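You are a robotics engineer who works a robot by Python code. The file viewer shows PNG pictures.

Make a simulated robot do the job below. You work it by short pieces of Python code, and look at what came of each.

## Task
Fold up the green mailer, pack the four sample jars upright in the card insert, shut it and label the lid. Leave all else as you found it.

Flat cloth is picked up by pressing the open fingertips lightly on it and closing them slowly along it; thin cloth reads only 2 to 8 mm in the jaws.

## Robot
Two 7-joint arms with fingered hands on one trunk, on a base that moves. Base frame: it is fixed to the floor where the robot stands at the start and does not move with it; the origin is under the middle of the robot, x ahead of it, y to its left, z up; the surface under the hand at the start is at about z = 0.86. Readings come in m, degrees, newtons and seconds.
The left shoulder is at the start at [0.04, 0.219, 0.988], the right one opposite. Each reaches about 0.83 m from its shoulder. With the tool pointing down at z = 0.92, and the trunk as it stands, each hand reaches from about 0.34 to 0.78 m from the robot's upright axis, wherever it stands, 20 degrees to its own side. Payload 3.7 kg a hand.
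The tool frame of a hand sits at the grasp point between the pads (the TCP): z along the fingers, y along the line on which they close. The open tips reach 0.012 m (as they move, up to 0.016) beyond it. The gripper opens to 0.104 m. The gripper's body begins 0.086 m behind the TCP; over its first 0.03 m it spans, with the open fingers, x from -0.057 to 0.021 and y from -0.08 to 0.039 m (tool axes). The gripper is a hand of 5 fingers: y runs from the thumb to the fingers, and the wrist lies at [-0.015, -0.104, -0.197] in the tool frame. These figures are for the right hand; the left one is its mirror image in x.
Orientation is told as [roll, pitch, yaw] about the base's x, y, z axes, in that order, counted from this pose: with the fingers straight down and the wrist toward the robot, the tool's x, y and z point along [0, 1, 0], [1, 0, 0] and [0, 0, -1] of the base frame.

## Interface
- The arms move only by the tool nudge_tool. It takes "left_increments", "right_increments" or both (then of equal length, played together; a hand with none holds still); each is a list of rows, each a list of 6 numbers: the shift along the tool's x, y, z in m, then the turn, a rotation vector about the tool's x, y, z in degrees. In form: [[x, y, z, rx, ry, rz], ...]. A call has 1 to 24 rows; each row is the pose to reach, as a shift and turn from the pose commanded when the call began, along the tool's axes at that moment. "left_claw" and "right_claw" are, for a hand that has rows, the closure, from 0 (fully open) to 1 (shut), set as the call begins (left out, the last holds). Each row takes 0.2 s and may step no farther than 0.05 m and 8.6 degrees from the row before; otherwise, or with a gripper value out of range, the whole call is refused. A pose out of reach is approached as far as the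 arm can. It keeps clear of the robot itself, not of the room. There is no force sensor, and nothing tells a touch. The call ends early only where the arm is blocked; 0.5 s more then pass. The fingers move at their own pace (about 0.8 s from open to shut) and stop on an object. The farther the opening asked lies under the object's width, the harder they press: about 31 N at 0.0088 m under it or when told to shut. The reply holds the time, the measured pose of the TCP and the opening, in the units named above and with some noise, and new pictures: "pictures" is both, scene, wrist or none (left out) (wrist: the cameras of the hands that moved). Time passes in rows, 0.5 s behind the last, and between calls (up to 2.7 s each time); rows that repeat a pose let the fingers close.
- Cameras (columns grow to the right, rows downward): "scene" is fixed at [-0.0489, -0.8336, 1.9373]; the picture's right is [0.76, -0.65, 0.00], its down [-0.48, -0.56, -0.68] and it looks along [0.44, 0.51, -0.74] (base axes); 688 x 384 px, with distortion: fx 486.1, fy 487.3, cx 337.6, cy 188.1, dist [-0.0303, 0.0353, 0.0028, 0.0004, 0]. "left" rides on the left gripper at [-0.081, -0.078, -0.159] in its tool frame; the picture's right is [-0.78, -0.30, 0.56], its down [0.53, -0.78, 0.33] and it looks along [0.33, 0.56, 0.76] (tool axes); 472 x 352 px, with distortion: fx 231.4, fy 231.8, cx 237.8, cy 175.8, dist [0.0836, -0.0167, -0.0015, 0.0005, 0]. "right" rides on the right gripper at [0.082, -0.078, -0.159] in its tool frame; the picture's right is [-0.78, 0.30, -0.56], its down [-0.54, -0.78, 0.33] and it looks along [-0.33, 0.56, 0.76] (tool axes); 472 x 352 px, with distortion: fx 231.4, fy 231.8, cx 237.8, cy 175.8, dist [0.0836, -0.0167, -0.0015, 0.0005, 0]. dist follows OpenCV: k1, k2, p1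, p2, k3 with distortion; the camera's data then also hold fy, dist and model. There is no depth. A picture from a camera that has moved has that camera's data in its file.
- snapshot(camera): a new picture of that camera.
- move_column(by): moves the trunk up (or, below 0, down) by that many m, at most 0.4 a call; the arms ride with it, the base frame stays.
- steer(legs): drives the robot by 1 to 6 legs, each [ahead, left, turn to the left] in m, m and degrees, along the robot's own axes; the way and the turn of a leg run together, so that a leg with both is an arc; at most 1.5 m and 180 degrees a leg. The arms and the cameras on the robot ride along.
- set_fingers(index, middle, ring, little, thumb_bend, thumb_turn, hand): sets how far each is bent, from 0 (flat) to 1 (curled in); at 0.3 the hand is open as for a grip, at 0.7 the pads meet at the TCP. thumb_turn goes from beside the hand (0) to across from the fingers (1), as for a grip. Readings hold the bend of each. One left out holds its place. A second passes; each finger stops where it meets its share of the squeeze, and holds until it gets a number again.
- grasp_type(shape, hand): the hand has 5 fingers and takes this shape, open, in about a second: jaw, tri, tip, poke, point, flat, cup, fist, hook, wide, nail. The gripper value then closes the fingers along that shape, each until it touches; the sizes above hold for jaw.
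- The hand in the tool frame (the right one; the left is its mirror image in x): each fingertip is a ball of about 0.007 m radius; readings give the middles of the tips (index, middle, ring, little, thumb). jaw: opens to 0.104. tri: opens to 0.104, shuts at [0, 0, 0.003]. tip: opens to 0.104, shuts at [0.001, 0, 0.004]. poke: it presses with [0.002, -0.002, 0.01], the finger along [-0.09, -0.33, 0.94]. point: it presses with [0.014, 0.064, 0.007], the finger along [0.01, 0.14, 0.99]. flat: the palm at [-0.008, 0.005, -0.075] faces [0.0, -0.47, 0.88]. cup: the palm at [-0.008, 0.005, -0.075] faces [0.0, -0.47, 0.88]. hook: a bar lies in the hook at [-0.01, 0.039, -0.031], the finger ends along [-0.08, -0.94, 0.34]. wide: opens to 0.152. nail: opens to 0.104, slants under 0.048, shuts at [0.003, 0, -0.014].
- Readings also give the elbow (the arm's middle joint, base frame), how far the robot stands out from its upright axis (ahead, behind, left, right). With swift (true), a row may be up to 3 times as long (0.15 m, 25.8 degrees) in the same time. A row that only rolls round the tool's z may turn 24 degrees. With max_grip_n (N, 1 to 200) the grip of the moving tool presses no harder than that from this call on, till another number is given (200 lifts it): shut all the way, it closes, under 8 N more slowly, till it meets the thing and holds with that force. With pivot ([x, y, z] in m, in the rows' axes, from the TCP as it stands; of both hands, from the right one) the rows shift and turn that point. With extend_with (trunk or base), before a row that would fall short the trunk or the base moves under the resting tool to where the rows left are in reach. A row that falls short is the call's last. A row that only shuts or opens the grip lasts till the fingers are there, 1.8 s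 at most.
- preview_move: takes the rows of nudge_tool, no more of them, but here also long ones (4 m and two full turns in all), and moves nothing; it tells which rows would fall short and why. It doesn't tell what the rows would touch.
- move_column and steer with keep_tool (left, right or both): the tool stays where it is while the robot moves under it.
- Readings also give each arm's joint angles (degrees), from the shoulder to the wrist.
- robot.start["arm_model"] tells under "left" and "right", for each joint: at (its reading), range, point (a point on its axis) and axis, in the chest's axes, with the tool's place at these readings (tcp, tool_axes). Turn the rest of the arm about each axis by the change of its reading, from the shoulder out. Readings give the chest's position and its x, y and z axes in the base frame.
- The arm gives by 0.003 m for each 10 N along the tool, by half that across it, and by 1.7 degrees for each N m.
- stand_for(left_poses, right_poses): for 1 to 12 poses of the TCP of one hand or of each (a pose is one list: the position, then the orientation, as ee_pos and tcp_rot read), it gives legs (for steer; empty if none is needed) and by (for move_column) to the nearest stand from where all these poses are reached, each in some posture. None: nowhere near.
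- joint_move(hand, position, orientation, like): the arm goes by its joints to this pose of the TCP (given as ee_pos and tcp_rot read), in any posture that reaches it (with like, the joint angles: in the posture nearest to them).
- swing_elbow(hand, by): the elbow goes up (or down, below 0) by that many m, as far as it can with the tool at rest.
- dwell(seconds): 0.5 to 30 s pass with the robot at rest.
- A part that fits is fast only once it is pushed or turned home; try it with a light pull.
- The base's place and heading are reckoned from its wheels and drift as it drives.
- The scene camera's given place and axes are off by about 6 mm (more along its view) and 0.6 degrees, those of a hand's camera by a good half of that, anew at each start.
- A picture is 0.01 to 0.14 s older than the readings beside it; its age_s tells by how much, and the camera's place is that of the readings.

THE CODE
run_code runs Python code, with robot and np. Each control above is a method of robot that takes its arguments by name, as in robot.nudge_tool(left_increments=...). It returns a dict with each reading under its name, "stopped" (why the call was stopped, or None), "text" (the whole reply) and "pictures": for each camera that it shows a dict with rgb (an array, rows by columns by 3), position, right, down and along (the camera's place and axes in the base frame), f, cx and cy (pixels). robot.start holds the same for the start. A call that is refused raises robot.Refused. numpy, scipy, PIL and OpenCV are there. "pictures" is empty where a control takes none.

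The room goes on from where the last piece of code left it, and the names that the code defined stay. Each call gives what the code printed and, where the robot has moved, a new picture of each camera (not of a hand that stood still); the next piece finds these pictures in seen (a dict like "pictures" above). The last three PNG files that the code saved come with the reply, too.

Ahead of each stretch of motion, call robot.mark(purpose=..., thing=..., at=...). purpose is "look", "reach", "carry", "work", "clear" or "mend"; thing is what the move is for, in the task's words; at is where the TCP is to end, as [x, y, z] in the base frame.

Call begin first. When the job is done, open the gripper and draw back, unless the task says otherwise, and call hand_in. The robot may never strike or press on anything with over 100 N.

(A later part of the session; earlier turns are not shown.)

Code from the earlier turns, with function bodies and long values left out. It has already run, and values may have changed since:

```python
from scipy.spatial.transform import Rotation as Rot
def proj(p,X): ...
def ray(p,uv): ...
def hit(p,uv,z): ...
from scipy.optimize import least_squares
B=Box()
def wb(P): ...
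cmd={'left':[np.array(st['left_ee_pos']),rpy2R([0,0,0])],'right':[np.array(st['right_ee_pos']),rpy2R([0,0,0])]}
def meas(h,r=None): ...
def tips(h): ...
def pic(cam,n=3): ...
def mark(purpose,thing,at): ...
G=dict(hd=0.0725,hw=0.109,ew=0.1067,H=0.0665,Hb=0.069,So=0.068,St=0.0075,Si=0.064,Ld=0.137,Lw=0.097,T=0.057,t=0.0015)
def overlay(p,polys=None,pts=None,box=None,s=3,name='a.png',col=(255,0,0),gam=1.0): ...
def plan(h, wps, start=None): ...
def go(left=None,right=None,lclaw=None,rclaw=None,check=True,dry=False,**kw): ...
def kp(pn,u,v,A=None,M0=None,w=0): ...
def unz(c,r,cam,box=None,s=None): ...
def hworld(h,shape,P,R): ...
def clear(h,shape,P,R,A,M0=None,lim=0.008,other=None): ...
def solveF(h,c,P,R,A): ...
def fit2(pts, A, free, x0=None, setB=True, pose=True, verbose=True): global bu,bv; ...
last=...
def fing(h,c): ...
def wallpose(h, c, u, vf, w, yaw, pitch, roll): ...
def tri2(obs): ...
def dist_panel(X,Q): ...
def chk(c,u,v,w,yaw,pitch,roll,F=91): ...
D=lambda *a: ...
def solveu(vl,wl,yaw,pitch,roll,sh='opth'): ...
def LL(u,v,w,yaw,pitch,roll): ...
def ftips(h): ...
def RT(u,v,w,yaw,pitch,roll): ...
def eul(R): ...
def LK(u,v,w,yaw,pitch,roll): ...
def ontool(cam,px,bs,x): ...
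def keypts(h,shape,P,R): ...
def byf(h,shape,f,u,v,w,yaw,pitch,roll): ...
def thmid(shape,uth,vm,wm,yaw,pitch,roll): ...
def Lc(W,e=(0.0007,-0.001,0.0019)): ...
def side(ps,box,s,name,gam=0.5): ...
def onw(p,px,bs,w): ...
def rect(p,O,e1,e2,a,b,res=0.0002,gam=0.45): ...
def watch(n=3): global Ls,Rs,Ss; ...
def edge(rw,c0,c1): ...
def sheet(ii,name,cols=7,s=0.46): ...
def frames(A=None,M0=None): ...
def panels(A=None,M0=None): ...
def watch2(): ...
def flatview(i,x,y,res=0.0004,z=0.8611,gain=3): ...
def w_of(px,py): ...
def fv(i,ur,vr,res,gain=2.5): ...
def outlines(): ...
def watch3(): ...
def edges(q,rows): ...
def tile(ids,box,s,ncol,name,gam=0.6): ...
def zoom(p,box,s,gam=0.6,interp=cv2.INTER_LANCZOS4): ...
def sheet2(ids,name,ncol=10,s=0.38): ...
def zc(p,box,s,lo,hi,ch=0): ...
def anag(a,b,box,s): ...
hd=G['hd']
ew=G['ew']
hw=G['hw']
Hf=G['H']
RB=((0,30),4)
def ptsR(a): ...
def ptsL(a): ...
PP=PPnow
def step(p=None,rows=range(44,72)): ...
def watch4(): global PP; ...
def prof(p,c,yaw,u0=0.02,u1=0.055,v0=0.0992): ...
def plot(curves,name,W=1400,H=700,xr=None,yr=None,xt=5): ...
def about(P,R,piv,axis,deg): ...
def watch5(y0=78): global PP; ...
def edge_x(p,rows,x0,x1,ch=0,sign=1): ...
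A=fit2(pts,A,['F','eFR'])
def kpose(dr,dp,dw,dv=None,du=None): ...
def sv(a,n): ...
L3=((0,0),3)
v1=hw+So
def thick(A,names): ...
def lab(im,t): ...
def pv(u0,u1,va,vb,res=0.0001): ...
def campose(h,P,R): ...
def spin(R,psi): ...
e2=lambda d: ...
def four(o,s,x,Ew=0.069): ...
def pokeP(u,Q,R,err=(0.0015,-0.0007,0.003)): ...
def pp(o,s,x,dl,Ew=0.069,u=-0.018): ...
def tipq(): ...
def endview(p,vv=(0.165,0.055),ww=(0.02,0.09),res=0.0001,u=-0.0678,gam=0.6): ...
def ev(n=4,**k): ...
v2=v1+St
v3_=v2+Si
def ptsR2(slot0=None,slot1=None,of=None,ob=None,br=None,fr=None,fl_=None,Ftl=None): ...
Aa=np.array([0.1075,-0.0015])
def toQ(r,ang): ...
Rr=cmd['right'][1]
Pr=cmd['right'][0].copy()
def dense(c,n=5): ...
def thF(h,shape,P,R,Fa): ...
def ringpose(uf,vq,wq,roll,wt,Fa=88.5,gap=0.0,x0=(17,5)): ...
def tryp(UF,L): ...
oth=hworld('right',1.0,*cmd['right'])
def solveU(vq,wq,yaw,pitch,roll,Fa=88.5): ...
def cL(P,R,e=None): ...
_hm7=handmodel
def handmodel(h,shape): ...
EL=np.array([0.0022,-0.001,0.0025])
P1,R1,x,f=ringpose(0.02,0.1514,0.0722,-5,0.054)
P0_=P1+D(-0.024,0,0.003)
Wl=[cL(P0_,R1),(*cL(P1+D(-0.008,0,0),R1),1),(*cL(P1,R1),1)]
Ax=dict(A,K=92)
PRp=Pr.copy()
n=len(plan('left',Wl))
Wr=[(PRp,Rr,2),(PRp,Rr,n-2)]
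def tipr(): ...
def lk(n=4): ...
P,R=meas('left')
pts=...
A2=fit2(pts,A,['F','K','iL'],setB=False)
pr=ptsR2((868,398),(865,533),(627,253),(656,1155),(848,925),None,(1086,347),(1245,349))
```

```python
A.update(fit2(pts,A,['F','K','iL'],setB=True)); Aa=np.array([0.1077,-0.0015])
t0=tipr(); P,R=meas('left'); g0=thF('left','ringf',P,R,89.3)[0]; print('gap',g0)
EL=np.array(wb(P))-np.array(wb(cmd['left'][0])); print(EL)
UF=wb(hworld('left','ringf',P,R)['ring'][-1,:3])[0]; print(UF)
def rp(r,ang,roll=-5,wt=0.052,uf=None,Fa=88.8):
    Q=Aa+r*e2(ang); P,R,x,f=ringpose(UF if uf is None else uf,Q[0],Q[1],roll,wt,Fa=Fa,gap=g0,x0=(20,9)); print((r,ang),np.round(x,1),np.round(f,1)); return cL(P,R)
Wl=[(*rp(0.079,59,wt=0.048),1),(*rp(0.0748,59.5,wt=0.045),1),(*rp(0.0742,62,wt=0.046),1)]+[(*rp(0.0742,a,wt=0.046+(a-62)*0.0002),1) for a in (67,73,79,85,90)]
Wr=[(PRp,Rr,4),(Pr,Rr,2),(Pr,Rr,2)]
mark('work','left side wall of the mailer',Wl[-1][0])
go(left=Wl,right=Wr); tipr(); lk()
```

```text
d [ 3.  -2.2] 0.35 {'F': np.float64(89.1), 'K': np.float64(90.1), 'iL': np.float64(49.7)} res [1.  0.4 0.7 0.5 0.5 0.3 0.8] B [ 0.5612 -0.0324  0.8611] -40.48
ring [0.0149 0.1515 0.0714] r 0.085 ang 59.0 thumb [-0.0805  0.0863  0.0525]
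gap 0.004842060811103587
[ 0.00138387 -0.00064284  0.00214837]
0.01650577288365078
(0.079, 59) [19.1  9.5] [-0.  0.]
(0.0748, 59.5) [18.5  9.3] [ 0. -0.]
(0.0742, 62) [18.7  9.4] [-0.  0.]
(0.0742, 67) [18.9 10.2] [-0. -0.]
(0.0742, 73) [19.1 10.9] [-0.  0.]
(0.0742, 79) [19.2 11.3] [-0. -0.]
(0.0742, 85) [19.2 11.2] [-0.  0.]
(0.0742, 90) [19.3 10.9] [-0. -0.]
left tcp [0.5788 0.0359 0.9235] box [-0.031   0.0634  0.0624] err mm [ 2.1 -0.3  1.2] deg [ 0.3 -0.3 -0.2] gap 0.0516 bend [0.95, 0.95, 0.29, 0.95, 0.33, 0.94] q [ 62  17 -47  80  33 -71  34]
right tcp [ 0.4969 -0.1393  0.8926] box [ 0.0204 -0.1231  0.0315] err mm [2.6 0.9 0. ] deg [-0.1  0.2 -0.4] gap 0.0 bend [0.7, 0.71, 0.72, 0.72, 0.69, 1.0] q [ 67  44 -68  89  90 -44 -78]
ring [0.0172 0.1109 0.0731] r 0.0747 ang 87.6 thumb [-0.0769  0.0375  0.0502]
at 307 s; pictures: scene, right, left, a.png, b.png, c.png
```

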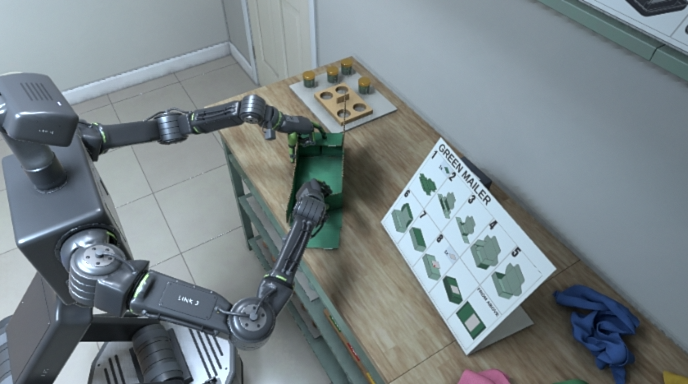

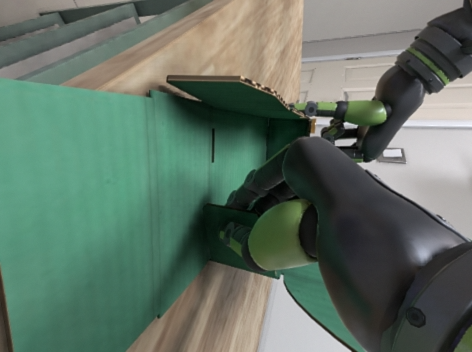

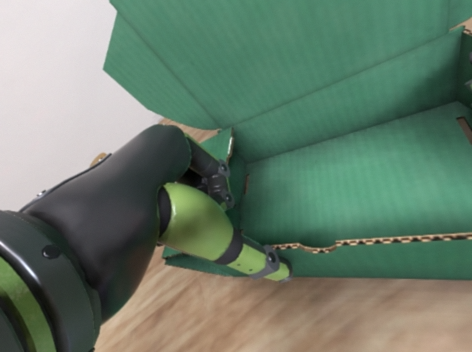

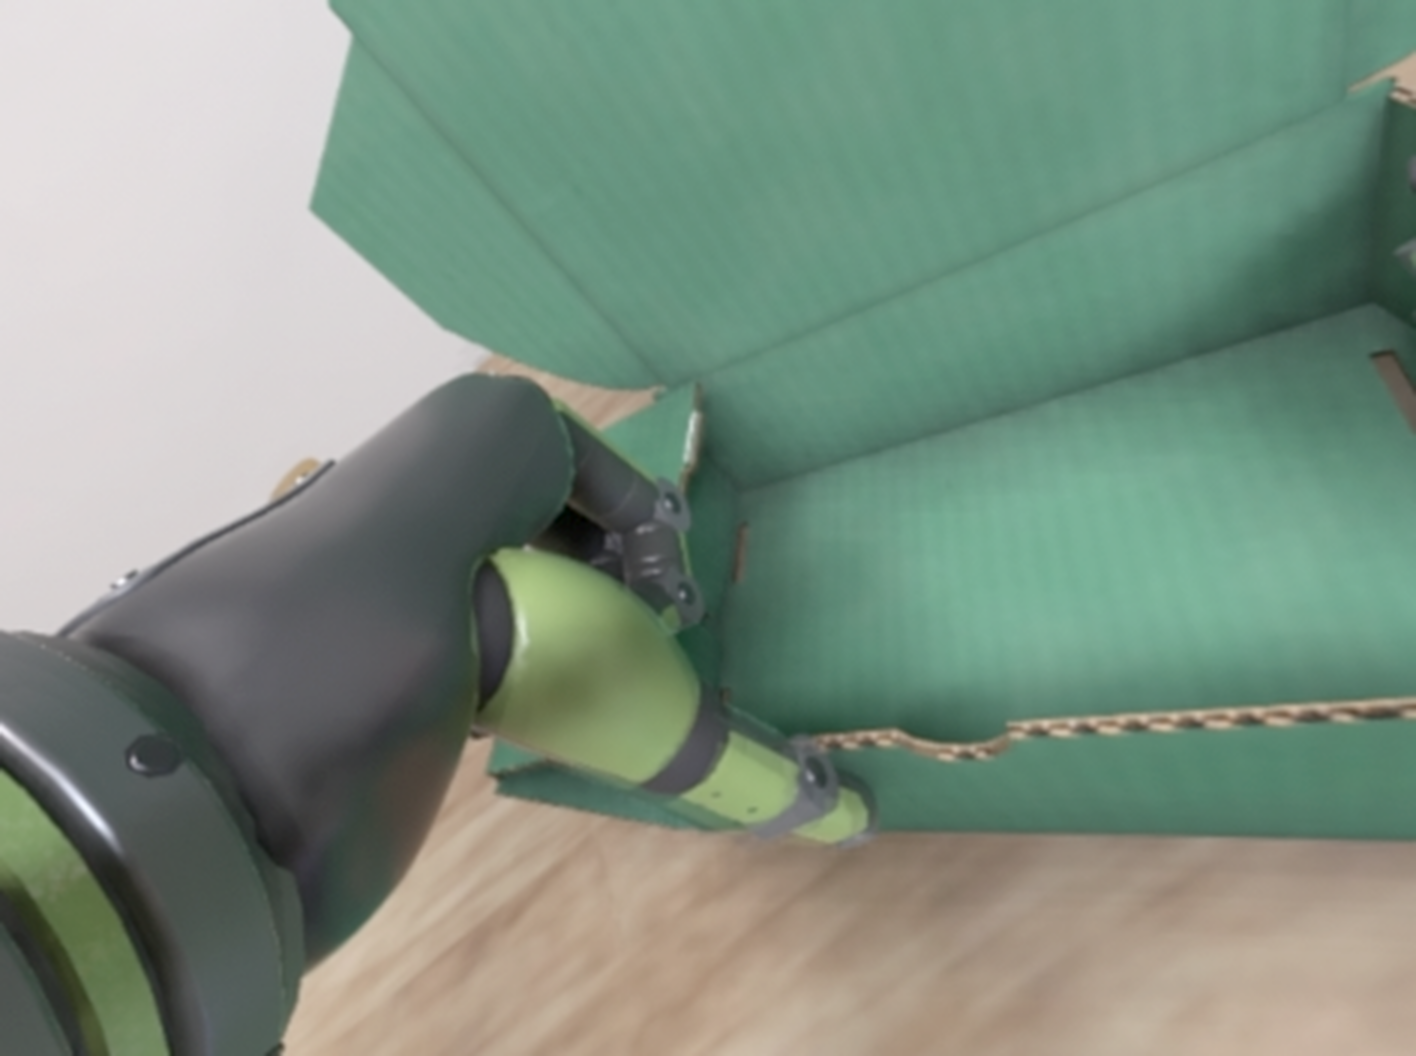

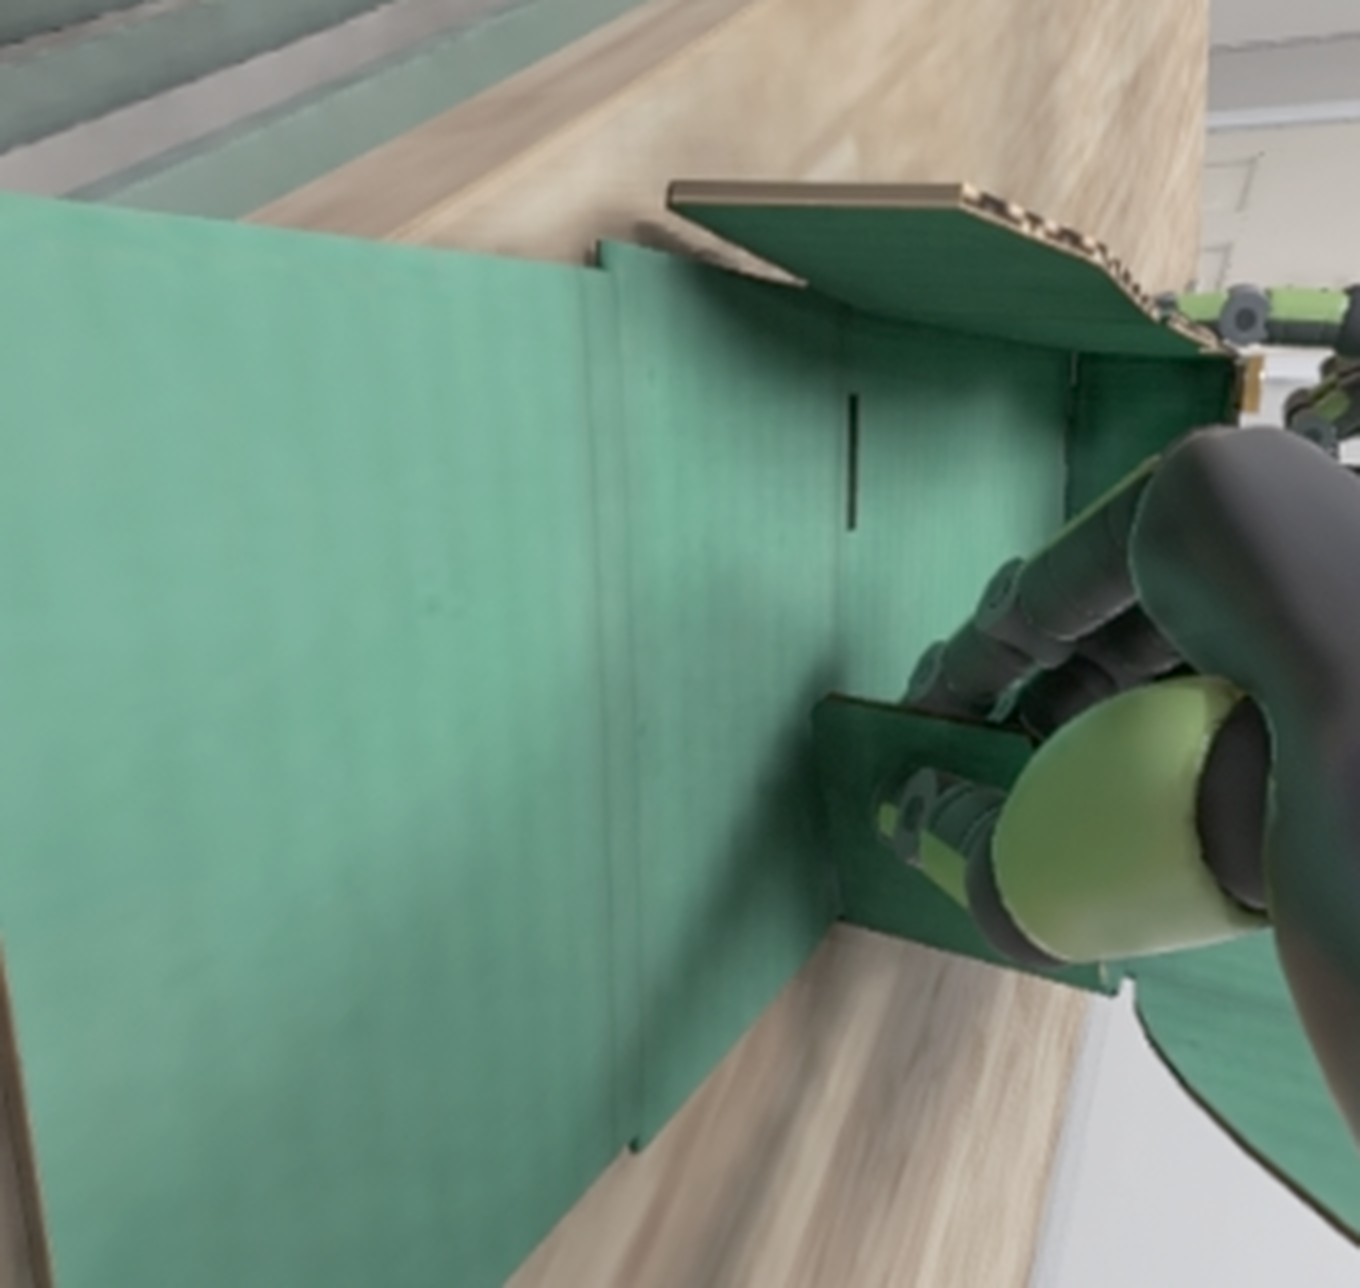

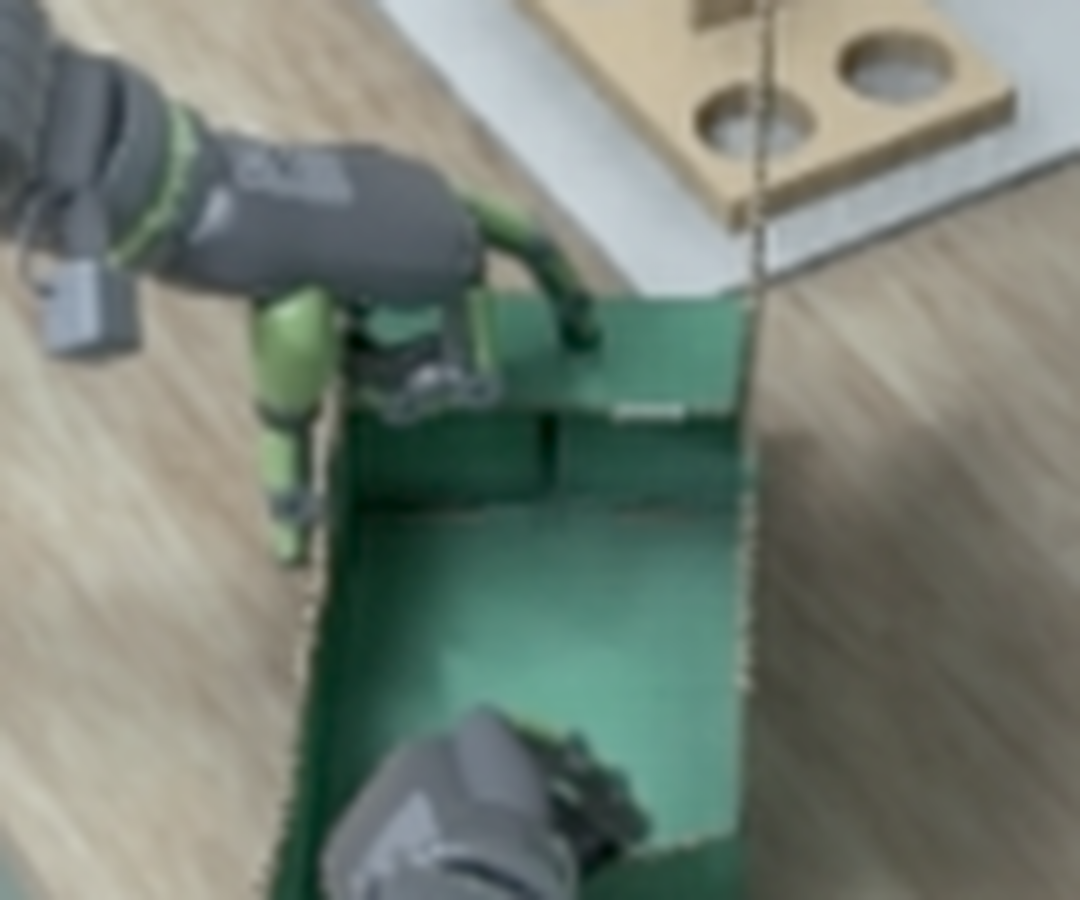

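```python
pts=[('left','base',-0.023,0.1012,0,(727,690),L3),('left','base',0.023,0.1012,0,(738,582),L3),('left','base',0.053,0.1012,0,(744,524),L3),('left','base',0.053,-0.1012,0,(1382,353),L3),
('left','F',-hd-Hf,0.011,-0.0015,(897,736),L3),('left','F',-hd-Hf,-0.011,-0.0015,(1008,729),L3),('left','iL',0.0652,v3_,-0.0015,(697,385),L3),('left','K',hd+G['Hb'],-ew,0,(1392,79),L3),('left','oL',-0.0722,v1,-0.0015,(498,789),L3),('left','iL',-0.0678,v2,-0.003,(488,771),L3)]
A.update(fit2(pts,A,['F','K','oL','iL'],setB=True))
P,R=meas('left'); print(np.round((np.array(tips('left'))-P)@R,4)); g0=thF('left','ringf',P,R,A['F'])[0]; print('gap',g0); tipr(); print(eul(R))
def rq(v,w,roll=-10,wt=0.050,uf=0.016,Fa=89.0):
    P,R,x,f=ringpose(uf,v,w,roll,wt,Fa=Fa,gap=g0,x0=(20,9)); print((round(v,4),round(w,4)),np.round(x,1),np.round(f,1),'thv %.3f'%wb(hworld('left','ringf',P,R)['thumb'][-1,:3])[1]); return cL(P,R)
def ra(r,ang,**k): return rq(*(Aa+r*e2(ang)),**k)
Wl=[(*rq(0.122,0.088,roll=-7,wt=0.054),1),(*rq(0.148,0.081,roll=-10,wt=0.053,uf=0.012),1),(*rq(0.166,0.069,roll=-12,wt=0.050,uf=0.008),1),(*ra(0.079,45,roll=-12,wt=0.046,uf=0.008),1)]
Wl+=[(*ra(0.0755,a,roll=-12+(a-50)*0.1,wt=0.046+(a-50)*0.00015,uf=0.008+(a-50)*0.0002),1) for a in (50,58,66,74,81,86)]
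for (P,R,_),o in zip(Wl,(52,50,50,50,53,61,69,77,84,89)):
    print(o,[c for c in clear('left','ringf',P+D(*EL),R,dict(A,oL=o,sL=51,iL=51,F=89),other=oth)][:4])
Wr=[(PRp,Rr,2),(PRp,Rr,8)]
go(left=Wl,right=Wr,dry=True);
```

```text
d [-0.6 -1.8] -2.84 {'F': np.float64(93.2), 'K': np.float64(83.6), 'oL': np.float64(52.4), 'iL': np.float64(67.2)} res [0.8 0.6 1.2 2.7 0.7 0.4 0.1 1.6 0.7 0.6] B [ 0.5607 -0.0343  0.8611] -43.32
[[-0.0044 -0.0122 -0.0502]
 [ 0.0092 -0.0127 -0.0489]
 [ 0.0293  0.0619 -0.001 ]
 [ 0.0339 -0.0144 -0.0585]
 [-0.0093 -0.0532  0.0026]]
gap 0.011504965494156468
ring [0.0108 0.1133 0.0731] r 0.0748 ang 85.7 thumb [-0.0795  0.0354  0.0502]
[21.8 11.3 -4.8]
(0.122, 0.088) [10.6 17.6] [-0. -0.] thv 0.074
(0.148, 0.081) [16.7 15.3] [-0. -0.] thv 0.089
(0.166, 0.069) [21.8 11.4] [-0.  0.] thv 0.097
(np.float64(0.1636), np.float64(0.0544)) [21.2  6.3] [-0. -0.] thv 0.095
(np.float64(0.1562), np.float64(0.0563)) [21.4  7.3] [-0.  0.] thv 0.087
(np.float64(0.1477), np.float64(0.0625)) [20.4  9.5] [0. 0.] thv 0.081
(np.float64(0.1384), np.float64(0.0675)) [18.9 11.1] [-0.  0.] thv 0.075
(np.float64(0.1285), np.float64(0.0711)) [17.  12.1] [-0.  0.] thv 0.068
(np.float64(0.1195), np.float64(0.0731)) [15.4 12.4] [-0.  0.] thv 0.062
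(np.float64(0.113), np.float64(0.0738)) [14.4 12.3] [-0.  0.] thv 0.057
52 [(4, 'middle8', 'iL'), (5, 'index8', 'iL'), (6, 'ring11', 'iL')]
50 [(5, 'index8', 'iL')]
50 [(6, 'index8', 'iL')]
50 [(-2, 'index8', 'iL'), (1, 'middle8', 'iL'), (4, 'ring11', 'oL'), (4, 'ring11', 'sL')]
53 [(-3, 'index8', 'iL'), (-1, 'middle8', 'iL'), (0, 'ring11', 'oL'), (0, 'ring11', 'sL')]
61 [(0, 'ring11', 'oL'), (0, 'ring11', 'sL'), (1, 'index8', 'iL'), (1, 'ring11', 'iL')]
69 [(0, 'ring11', 'oL'), (0, 'ring11', 'sL'), (1, 'ring11', 'iL'), (5, 'middle8', 'iL')]
77 [(0, 'ring11', 'oL'), (0, 'ring11', 'sL'), (1, 'ring11', 'iL')]
84 [(0, 'ring11', 'oL'), (0, 'ring11', 'sL'), (1, 'ring11', 'iL')]
89 [(0, 'ring11', 'oL'), (0, 'ring11', 'sL'), (1, 'ring11', 'iL'), (7, 'ring11', 'eKL')]
10 rows every row is in reach
left fingertips at the last pose, as now bent (base frame): [[0.566, 0.056, 0.971], [0.573, 0.069, 0.969], [0.654, 0.04, 0.936], [0.582, 0.093, 0.975], [0.531, 0.054, 0.914]]
right fingertips at the last pose, as now bent (base frame): [[0.494, -0.133, 0.873], [0.506, -0.138, 0.885], [0.514, -0.14, 0.898], [0.518, -0.139, 0.917], [0.496, -0.147, 0.877]]
at 307 s; pictures: scene
```

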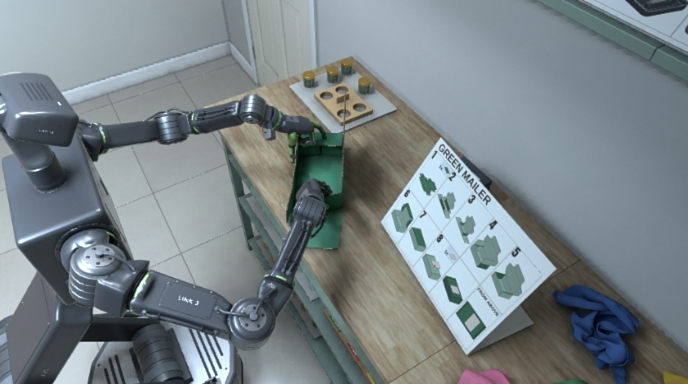

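```python
def fit3(pts,lines,A,free,setB=True,dz=False):
    c0=B.c.copy(); y0=B.yaw
    def rs(x):
        B.c=c0+np.array([x[0],x[1],x[3] if dz else 0]); B.yaw=y0+x[2]
        A2=dict(A); A2.update(dict(zip(free,x[4:]))); fr=frames(A2); o=[]
        X=lambda pn,q:(fr[pn]@np.array([*q,1]))[:3]
        for cam,pn,u_,v_,w_,px,bs in pts: o+=list(np.ravel(proj(PP[cam],X(pn,(u_,v_,w_))))-unz(px[0],px[1],cam,*bs))
        for cam,pn,a_,b_,pxs,bs in lines:
            a3,b3=X(pn,a_),X(pn,b_); c=np.array(PP[cam]['position']); n=np.cross(a3-c,b3-c); n/=np.linalg.norm(n)
            for px in pxs:
                r_=ray(PP[cam],unz(px[0],px[1],cam,*bs)); r_=r_[1] if isinstance(r_,tuple) else r_
                o.append(float(n@r_/np.linalg.norm(r_))*PP[cam]['f'])
        return np.r_[o,x[:2]*10,x[2]*0.01,x[3]*100]
    s_=least_squares(rs,[0,0,0,0]+[A[k_] for k_ in free],loss='soft_l1',x_scale=[.001,.001,.3,.001]+[1]*len(free))
    f_=rs(s_.x); A2=dict(A); A2.update(dict(zip(free,s_.x[4:]))); n=len(pts)
    print('d',np.round(s_.x[:2]*1000,1),round(s_.x[2],2),'dz',round(s_.x[3]*1000,1),{k_:round(float(A2[k_]),1) for k_ in free},'res',np.round(np.linalg.norm(f_[:2*n].reshape(-1,2),axis=1),1),np.round(f_[2*n:-4],1),'B',np.round(B.c,4),round(B.yaw,2))
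    if not setB: B.c=c0; B.yaw=y0
    return A2
Hb=G['Hb']
def LN(cam,name,pxs,bs):
    d={'Kbot':('K',(hd+0.0015,-.1,0),(hd+0.0015,.1,0)),'Ktop':('K',(hd+Hb,-.1,0),(hd+Hb,.1,0)),'Fbot_out':('F',(-hd+0.0005,-.1,-0.003),(-hd+0.0005,.1,-0.003)),'Fbot_in':('F',(-hd-0.0015,-.1,0),(-hd-0.0015,.1,0)),
       'Ftop':('F',(-hd-Hf,-.1,-0.0015),(-hd-Hf,.1,-0.0015)),'flapL':('lid',(hd+Hb,0.0965,0),(0.27,0.0965,0)),'flapR':('lid',(hd+Hb,-0.0965,0),(0.27,-0.0965,0)),
       'sideR':('base',(-.07,-hw,0),(.07,-hw,0)),'osR':('oR',(-.07,-v1,0),(.07,-v1,0))}[name]
    return (cam,*d,pxs,bs)
ptsL_=[('left','base',0.023,0.1012,0,(738,582),L3),('left','base',0.053,0.1012,0,(744,524),L3),('left','base',0.053,-0.1012,0,(1382,353),L3),
('left','F',-hd-Hf,0.011,-0.0015,(897,736),L3),('left','F',-hd-Hf,-0.011,-0.0015,(1008,729),L3),('left','K',hd+Hb,-ew,0,(1392,79),L3)]
lnL=[LN('left','Kbot',[(760,486),(1050,401),(1360,308)],L3),LN('left','Ktop',[(720,372),(1030,243),(1340,96)],L3),LN('left','Fbot_out',[(900,831),(1150,834),(1400,840)],L3),LN('left','Ftop',[(1100,722),(1400,709)],L3)]
_=fit3(ptsL_,lnL,A,['F','K'],setB=False)
_=fit3(ptsL_,lnL,A,['F','K'],setB=False,dz=True)
pr=ptsR2((854,395),(851,528),(608,242),(640,1145),(837,922),None,(1076,352),None)+[('right','eFR',-hd-0.05,-0.1715,-0.0015,(967,195),RB),('right','eFR',-hd-0.0039,-0.1715,-0.0015,(671,195),RB)]
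_=fit3(pr,[],A,['F','eFR'],setB=False)
_=fit3(pr,[],A,['F','eFR'],setB=False,dz=True)
```

```text
d [ 1.2 -1.2] 0.35 dz -0.0 {'F': 91.9, 'K': 87.4} res [1.2 1.7 1.4 1.5 1.2 2.7] [ 0.3  0.8  1.4 -1.9 -1.2  2.3 -0.7  0.1  0.4  0.5  0.3] B [ 0.5618 -0.0355  0.8611] -42.97
d [ 0.3 -0.4] 0.63 dz 2.5 {'F': 92.1, 'K': 88.5} res [1.  1.4 1.1 0.6 0.8 0.8] [-0.1  0.1  0.5 -2.2 -1.8  1.5  0.1  0.6  0.7  0.4 -0. ] B [ 0.561  -0.0347  0.8636] -42.69
d [ 1.  -1.6] 0.83 dz -0.0 {'F': 91.4, 'eFR': -7.4} res [0.9 0.6 1.6 0.7 1.4 0.4 2.1 5.1] [] B [ 0.5617 -0.0359  0.8611] -42.49
d [ 0.6 -1.8] 0.87 dz 0.5 {'F': 91.4, 'eFR': -7.3} res [1.2 0.9 1.8 0.6 1.4 0.5 1.5 4.9] [] B [ 0.5613 -0.036   0.8616] -42.45
at 307 s; pictures: none, as the robot has not moved
```

```python
B.c=np.array([0.5615,-0.0354,0.8611]); B.yaw=-42.65; A.update(F=91.7,K=88,oL=54,sL=55,iL=58)
_hm8=handmodel
THX=[-0.0093,-0.0535,0.0026]
def handmodel(h,shape):
    S=_hm8(h,shape)
    if shape=='ringf':
        th=S['thumb']; th[:,0]+=np.linspace(0,1,len(th))*(THX[0]-th[-1,0])
        k=np.clip((np.arange(len(th))-9)/6,0,1); th[:,1]+=k*(THX[1]-th[-1,1]); th[:,2]+=k*(THX[2]-th[-1,2])
    return S
P,R=meas('left'); print('gap now',thF('left','ringf',P,R,91.7))
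g0=0.002
Wl=[(*rq(0.122,0.088,roll=-7,wt=0.054,uf=0.012),1),(*rq(0.148,0.081,roll=-10,wt=0.053,uf=0.012),1),(*rq(0.166,0.069,roll=-12,wt=0.050,uf=0.010),1),(*ra(0.080,44,roll=-12,wt=0.046,uf=0.010),1)]
Wr=[(PRp,Rr,2),(PRp,Rr,2)]
mark('mend','left side wall of the mailer',Wl[-1][0])
go(left=Wl,right=Wr); tipr(); lk()
```

```text
gap now (np.float64(0.0019857459036031417), array([-0.08075818,  0.0365156 ,  0.05013934]))
(0.122, 0.088) [15.9 18.1] [-0.  0.] thv 0.058
(0.148, 0.081) [17.4 15.9] [-0.  0.] thv 0.081
(0.166, 0.069) [20.6 11.9] [-0.  0.] thv 0.093
(np.float64(0.1652), np.float64(0.0541)) [21.6  6.4] [-0. -0.] thv 0.090
Traceback (most recent call last):
  File "code305", line 15, in <module>
    go(left=Wl,right=Wr); tipr(); lk()
    ~~^^^^^^^^^^^^^^^^^^
  File "code13", line 41, in go
    r=upd(robot.nudge_tool(**a,**kw))
          ~~~~~~~~~~~~~~~~^^^^^^^^^^
Refused: row 1 steps farther than a row can; nothing moved
at 307 s; pictures: scene
```

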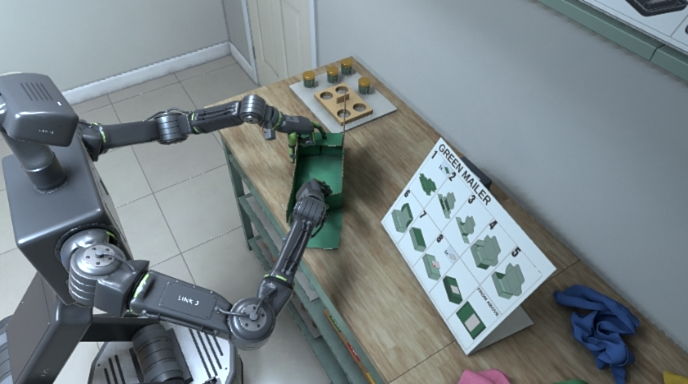

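```python
g0=0.0
Wl=[(*rq(0.122,0.086,roll=-7,wt=0.056,uf=0.012),1),(*rq(0.148,0.081,roll=-10,wt=0.054,uf=0.012),1),(*rq(0.166,0.069,roll=-12,wt=0.050,uf=0.010),1),(*ra(0.080,44,roll=-12,wt=0.046,uf=0.010),1)]
R_=cmd['left'][1]
for P,R,_ in Wl: print(round(np.degrees(Rot.from_matrix(R_.T@R).magnitude()),1),end=' '); R_=R
Wr=[(PRp,Rr,2),(PRp,Rr,2)]
go(left=Wl,right=Wr); tipr(); lk()
```

```text
(0.122, 0.086) [18.5 16. ] [-0.  0.] thv 0.053
(0.148, 0.081) [19.2 15.4] [-0.  0.] thv 0.078
(0.166, 0.069) [22.2 11.9] [-0.  0.] thv 0.091
(np.float64(0.1652), np.float64(0.0541)) [23.1  6.4] [-0. -0.] thv 0.088
6.5 3.0 4.7 5.6 left tcp [0.6145 0.0747 0.9138] box [-0.0356  0.1169  0.0527] err mm [ 1.8 -1.2  2.2] deg [ 0.1 -0.5 -0.2] gap 0.0528 bend [0.95, 0.95, 0.3, 0.95, 0.33, 0.85] q [ 65  19 -44  67  45 -66  25]
right tcp [ 0.4957 -0.1363  0.8877] box [ 0.02   -0.1188  0.0266] err mm [-0.4  2.3  8.6] deg [ 0.7 -0.5 -0.2] gap 0.0 bend [0.7, 0.71, 0.72, 0.72, 0.69, 1.0] q [ 66  44 -67  89  90 -43 -78]
ring [0.0096 0.1656 0.0537] r 0.08 ang 43.7 thumb [-0.0761  0.0758  0.048 ]
at 308 s; pictures: scene, right, left, a.png, b.png, c.png
```

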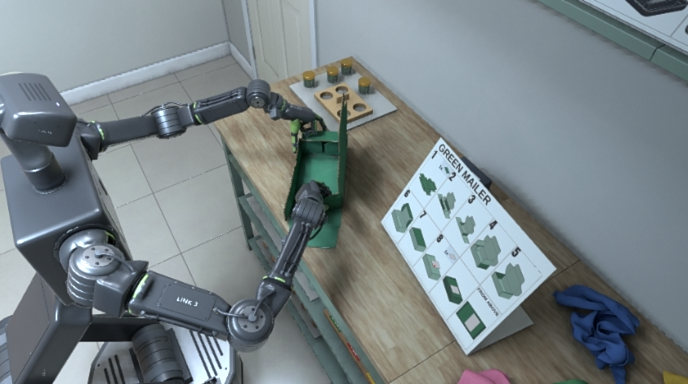

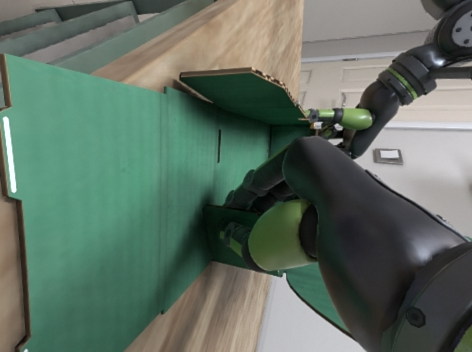

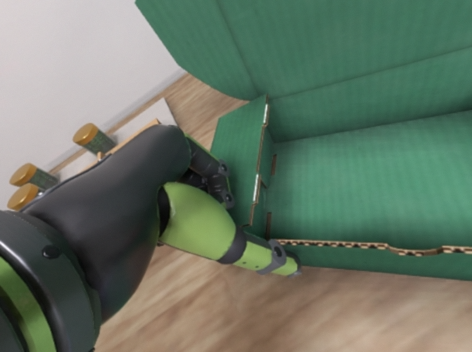

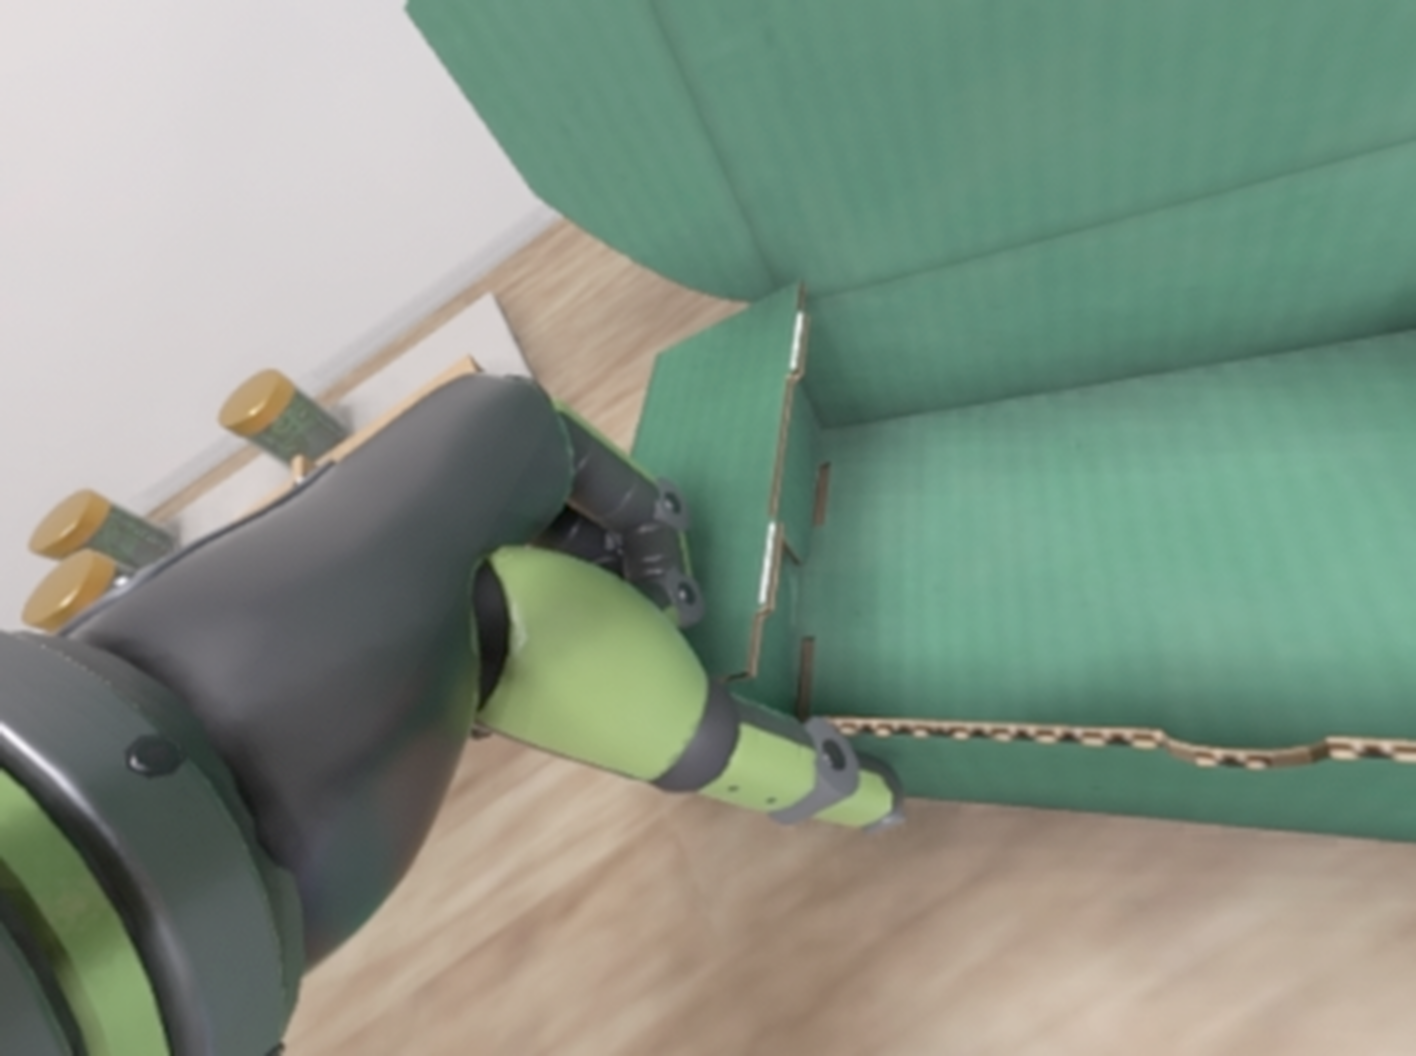

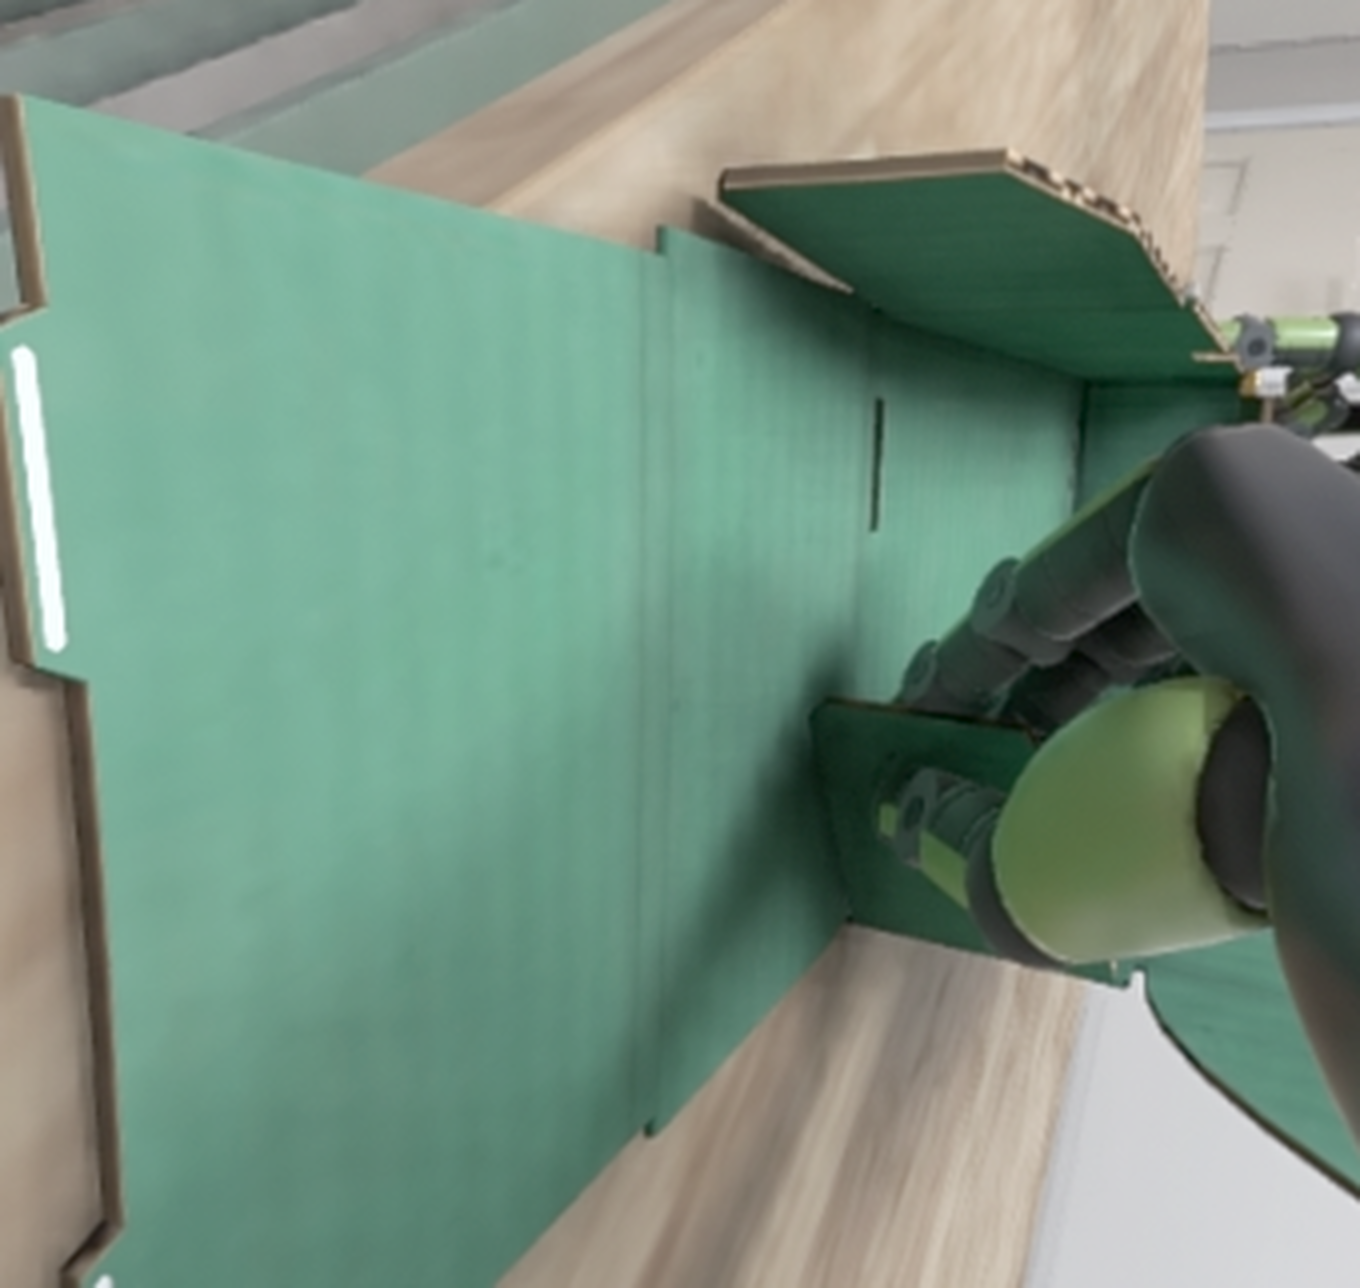

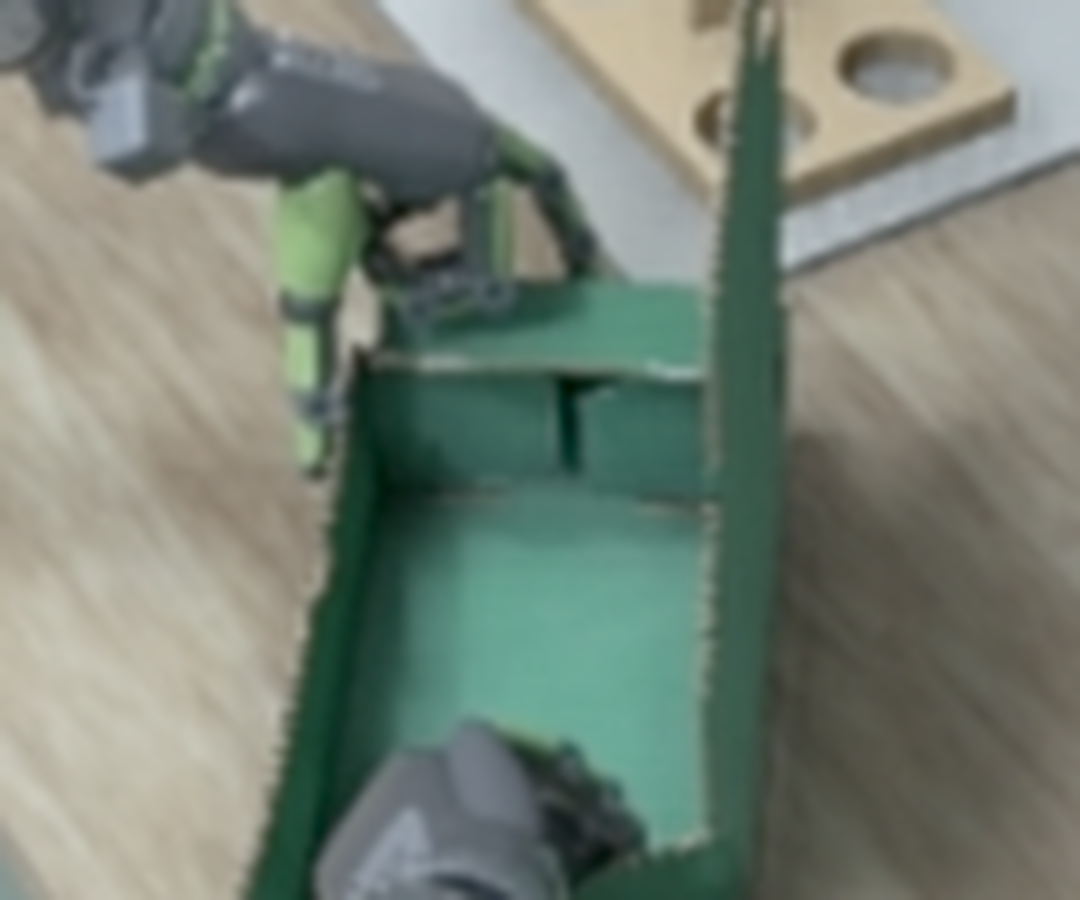

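```python
P,R=meas('left'); print(np.round((np.array(tips('left'))-P)@R,4))
print(last['text'][:3000])
ptsL_=[('left','base',-0.023,0.1012,0,(809,637),L3),('left','base',0.023,0.1012,0,(818,526),L3),('left','base',0.053,0.1012,0,(825,464),L3),
('left','F',-hd-Hf,0.011,-0.0015,(1165,738),L3),('left','F',-hd-Hf,-0.011,-0.0015,(1327,746),L3),('left','iL',0.0652,v3_,-0.0015,(802,284),L3),('left','iL',-0.0652,v3_,-0.0015,(752,676),L3),('left','iL',0.0678,v2,-0.003,(657,353),L3)]
lnL=[LN('left','Kbot',[(840,427),(1100,380),(1400,331)],L3),LN('left','Ktop',[(820,295),(1100,224),(1400,145)],L3),LN('left','Fbot_out',[(930,799),(1150,816),(1400,839)],L3),LN('left','Ftop',[(900,726),(1400,750)],L3)]
A2=fit3(ptsL_,lnL,A,['F','K','oL','iL'],setB=False,dz=True)
A2=fit3(ptsL_,lnL,A,['F','K','oL','iL'],setB=True); A.update(A2); tipr()
```

```text
[[-0.0044 -0.0122 -0.0502]
 [ 0.0092 -0.0127 -0.0489]
 [ 0.0279  0.0603  0.0004]
 [ 0.0339 -0.0144 -0.0585]
 [-0.0219 -0.0535  0.0029]]
clock: 308.0
left_ee_pos: [0.6145, 0.0747, 0.9138]
left_tcp_rot: [-12.1, -6.9, -19.7]
left_finger_gap: 0.0528
left_shape: fingers
left_bend: [0.95, 0.95, 0.3, 0.95, 0.33, 0.85]
left_fingertips: [[-0.0044, -0.0122, -0.0502], [0.0092, -0.0127, -0.0489], [0.0279, 0.0603, 0.0004], [0.0339, -0.0144, -0.0585], [-0.0219, -0.0535, 0.0029]]
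left_joint angles: [64.6, 19.1, -44.1, 67.3, 45.4, -65.5, 24.7]
left_elbow: [0.291, 0.3416, 1.0009]
right_ee_pos: [0.4957, -0.1363, 0.8877]
right_tcp_rot: [-42.8, -0.2, 88.0]
right_finger_gap: 0.0
right_shape: jaw
right_bend: [0.7, 0.71, 0.72, 0.72, 0.69, 1.0]
right_fingertips: [[0.0071, 0.0045, 0.0034], [-0.0117, 0.0023, 0.0028], [-0.0272, -0.0009, -0.0004], [-0.0428, 0.0001, -0.0131], [-0.0002, -0.008, 0.002]]
right_joint angles: [65.6, 43.7, -67.3, 89.2, 90.1, -42.9, -78.5]
right_elbow: [0.1102, -0.3712, 1.0262]
left joints allow a turn about the tool's z of: [60.0, -80.0]
right joints allow a turn about the tool's z of: [120.0, -200.0]
trunk travel left (down, up): [-0.355, 0.116]
robot x, y, heading: [-0.0768, 0.0903, -9.9]
stands out: [0.759, 0.371, 0.388, 0.501]
chest position: [-0.0758, 0.091, 1.1181]
chest axes: [[0.9848, -0.1739, -0.0006], [0.1739, 0.9848, 0.0001], [0.0006, -0.0002, 1.0]]
d [5.2 2.5] -2.38 dz 2.5 {'F': 87.7, 'K': 93.1, 'oL': 49.9, 'iL': 59.6} res [0.1 0.6 0.9 1.6 0.7 0.4 0.6 1. ] [ 0.2  0.7 -0.3  1.1 -0.1 -0.9 -0.   0.4  0.3  0.5 -0.3] B [ 0.5667 -0.0329  0.8636] -45.03
d [5.9 1.7] -2.17 dz 0.0 {'F': 87.4, 'K': 91.4, 'oL': 49.9, 'iL': 58.0} res [1.  0.9 0.4 1.3 0.2 0.3 1.3 2.5] [ 1.   1.4  0.1  1.2 -0.1 -1.  -0.4 -0.1 -0.3  0.9 -0.3] B [ 0.5674 -0.0337  0.8611] -44.82
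ring [0.0003 0.1605 0.0537] r 0.0764 ang 46.3 thumb [-0.0819  0.0675  0.048 ]
at 308 s; pictures: none, as the robot has not moved
```

```python
THX[:]=[-0.0219,-0.0535,0.0029]
P,R=meas('left'); print('gap now',thF('left','ringf',P,R,87.6)); EL=np.array(wb(P))-np.array(wb(cmd['left'][0])); print(EL)
g0=0.0005
Wl=[(*ra(0.0762,a,roll=ro,wt=wt,uf=uf,Fa=88),1) for a,ro,wt,uf in ((50,-11,0.048,0.006),(56,-10,0.048,0.014),(62,-9,0.049,0.021),(68,-8,0.05,0.026),(74,-7,0.051,0.030))]
for (P,R,_),o in zip(Wl,(52,58,64,70,76)):
    print(o,[c for c in clear('left','ringf',P+D(*EL),R,dict(A,oL=o,sL=51,iL=51,F=88),other=oth)][:4])
mark('work','left side wall of the mailer',Wl[-1][0])
go(left=Wl); tipr(); lk(); print(last['left_fingertips'])
```

```text
gap now (np.float64(-0.000437878132209653), array([-0.08194537,  0.06754038,  0.04801504]))
[ 0.00189335 -0.00117635  0.00224538]
(np.float64(0.1567), np.float64(0.0569)) [21.6  7.6] [-0.  0.] thv 0.070
(np.float64(0.1503), np.float64(0.0617)) [15.6  9.6] [-0.  0.] thv 0.073
(np.float64(0.1435), np.float64(0.0658)) [ 9.7 10.7] [-0.  0.] thv 0.077
(np.float64(0.1362), np.float64(0.0692)) [ 4.6 11.5] [-0.  0.] thv 0.079
(np.float64(0.1287), np.float64(0.0717)) [-0.1 11.9] [0. 0.] thv 0.081
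52 [(-4, 'index8', 'iL'), (-2, 'middle8', 'iL'), (-1, 'ring11', 'sL'), (0, 'ring11', 'iL')]
58 [(-1, 'ring11', 'sL'), (0, 'index8', 'iL'), (0, 'ring11', 'iL'), (0, 'ring11', 'oL')]
64 [(-1, 'ring11', 'sL'), (0, 'ring11', 'iL'), (0, 'ring11', 'oL'), (1, 'thumb15', 'F')]
70 [(-1, 'ring11', 'sL'), (0, 'ring11', 'iL'), (0, 'ring11', 'oL'), (1, 'thumb15', 'F')]
76 [(-1, 'ring11', 'sL'), (0, 'ring11', 'iL'), (0, 'ring11', 'oL'), (1, 'thumb15', 'F')]
left tcp [0.6178 0.0619 0.9237] box [-0.0316  0.1034  0.0626] err mm [ 0.5 -0.4  2.6] deg [-0.  -0.3 -0.2] gap 0.0545 bend [0.95, 0.95, 0.29, 0.95, 0.33, 0.78] q [ 67  17 -42  57  64 -61 -12]
ring [0.029  0.1324 0.0722] r 0.0777 ang 71.5 thumb [-0.0838  0.0693  0.0558]
[[-0.0044, -0.0122, -0.0502], [0.0092, -0.0127, -0.0489], [0.0295, 0.0612, -0.0002], [0.0339, -0.0144, -0.0585], [-0.0346, -0.0522, -0.0001]]
at 310 s; pictures: scene, left, a.png, b.png, c.png
```

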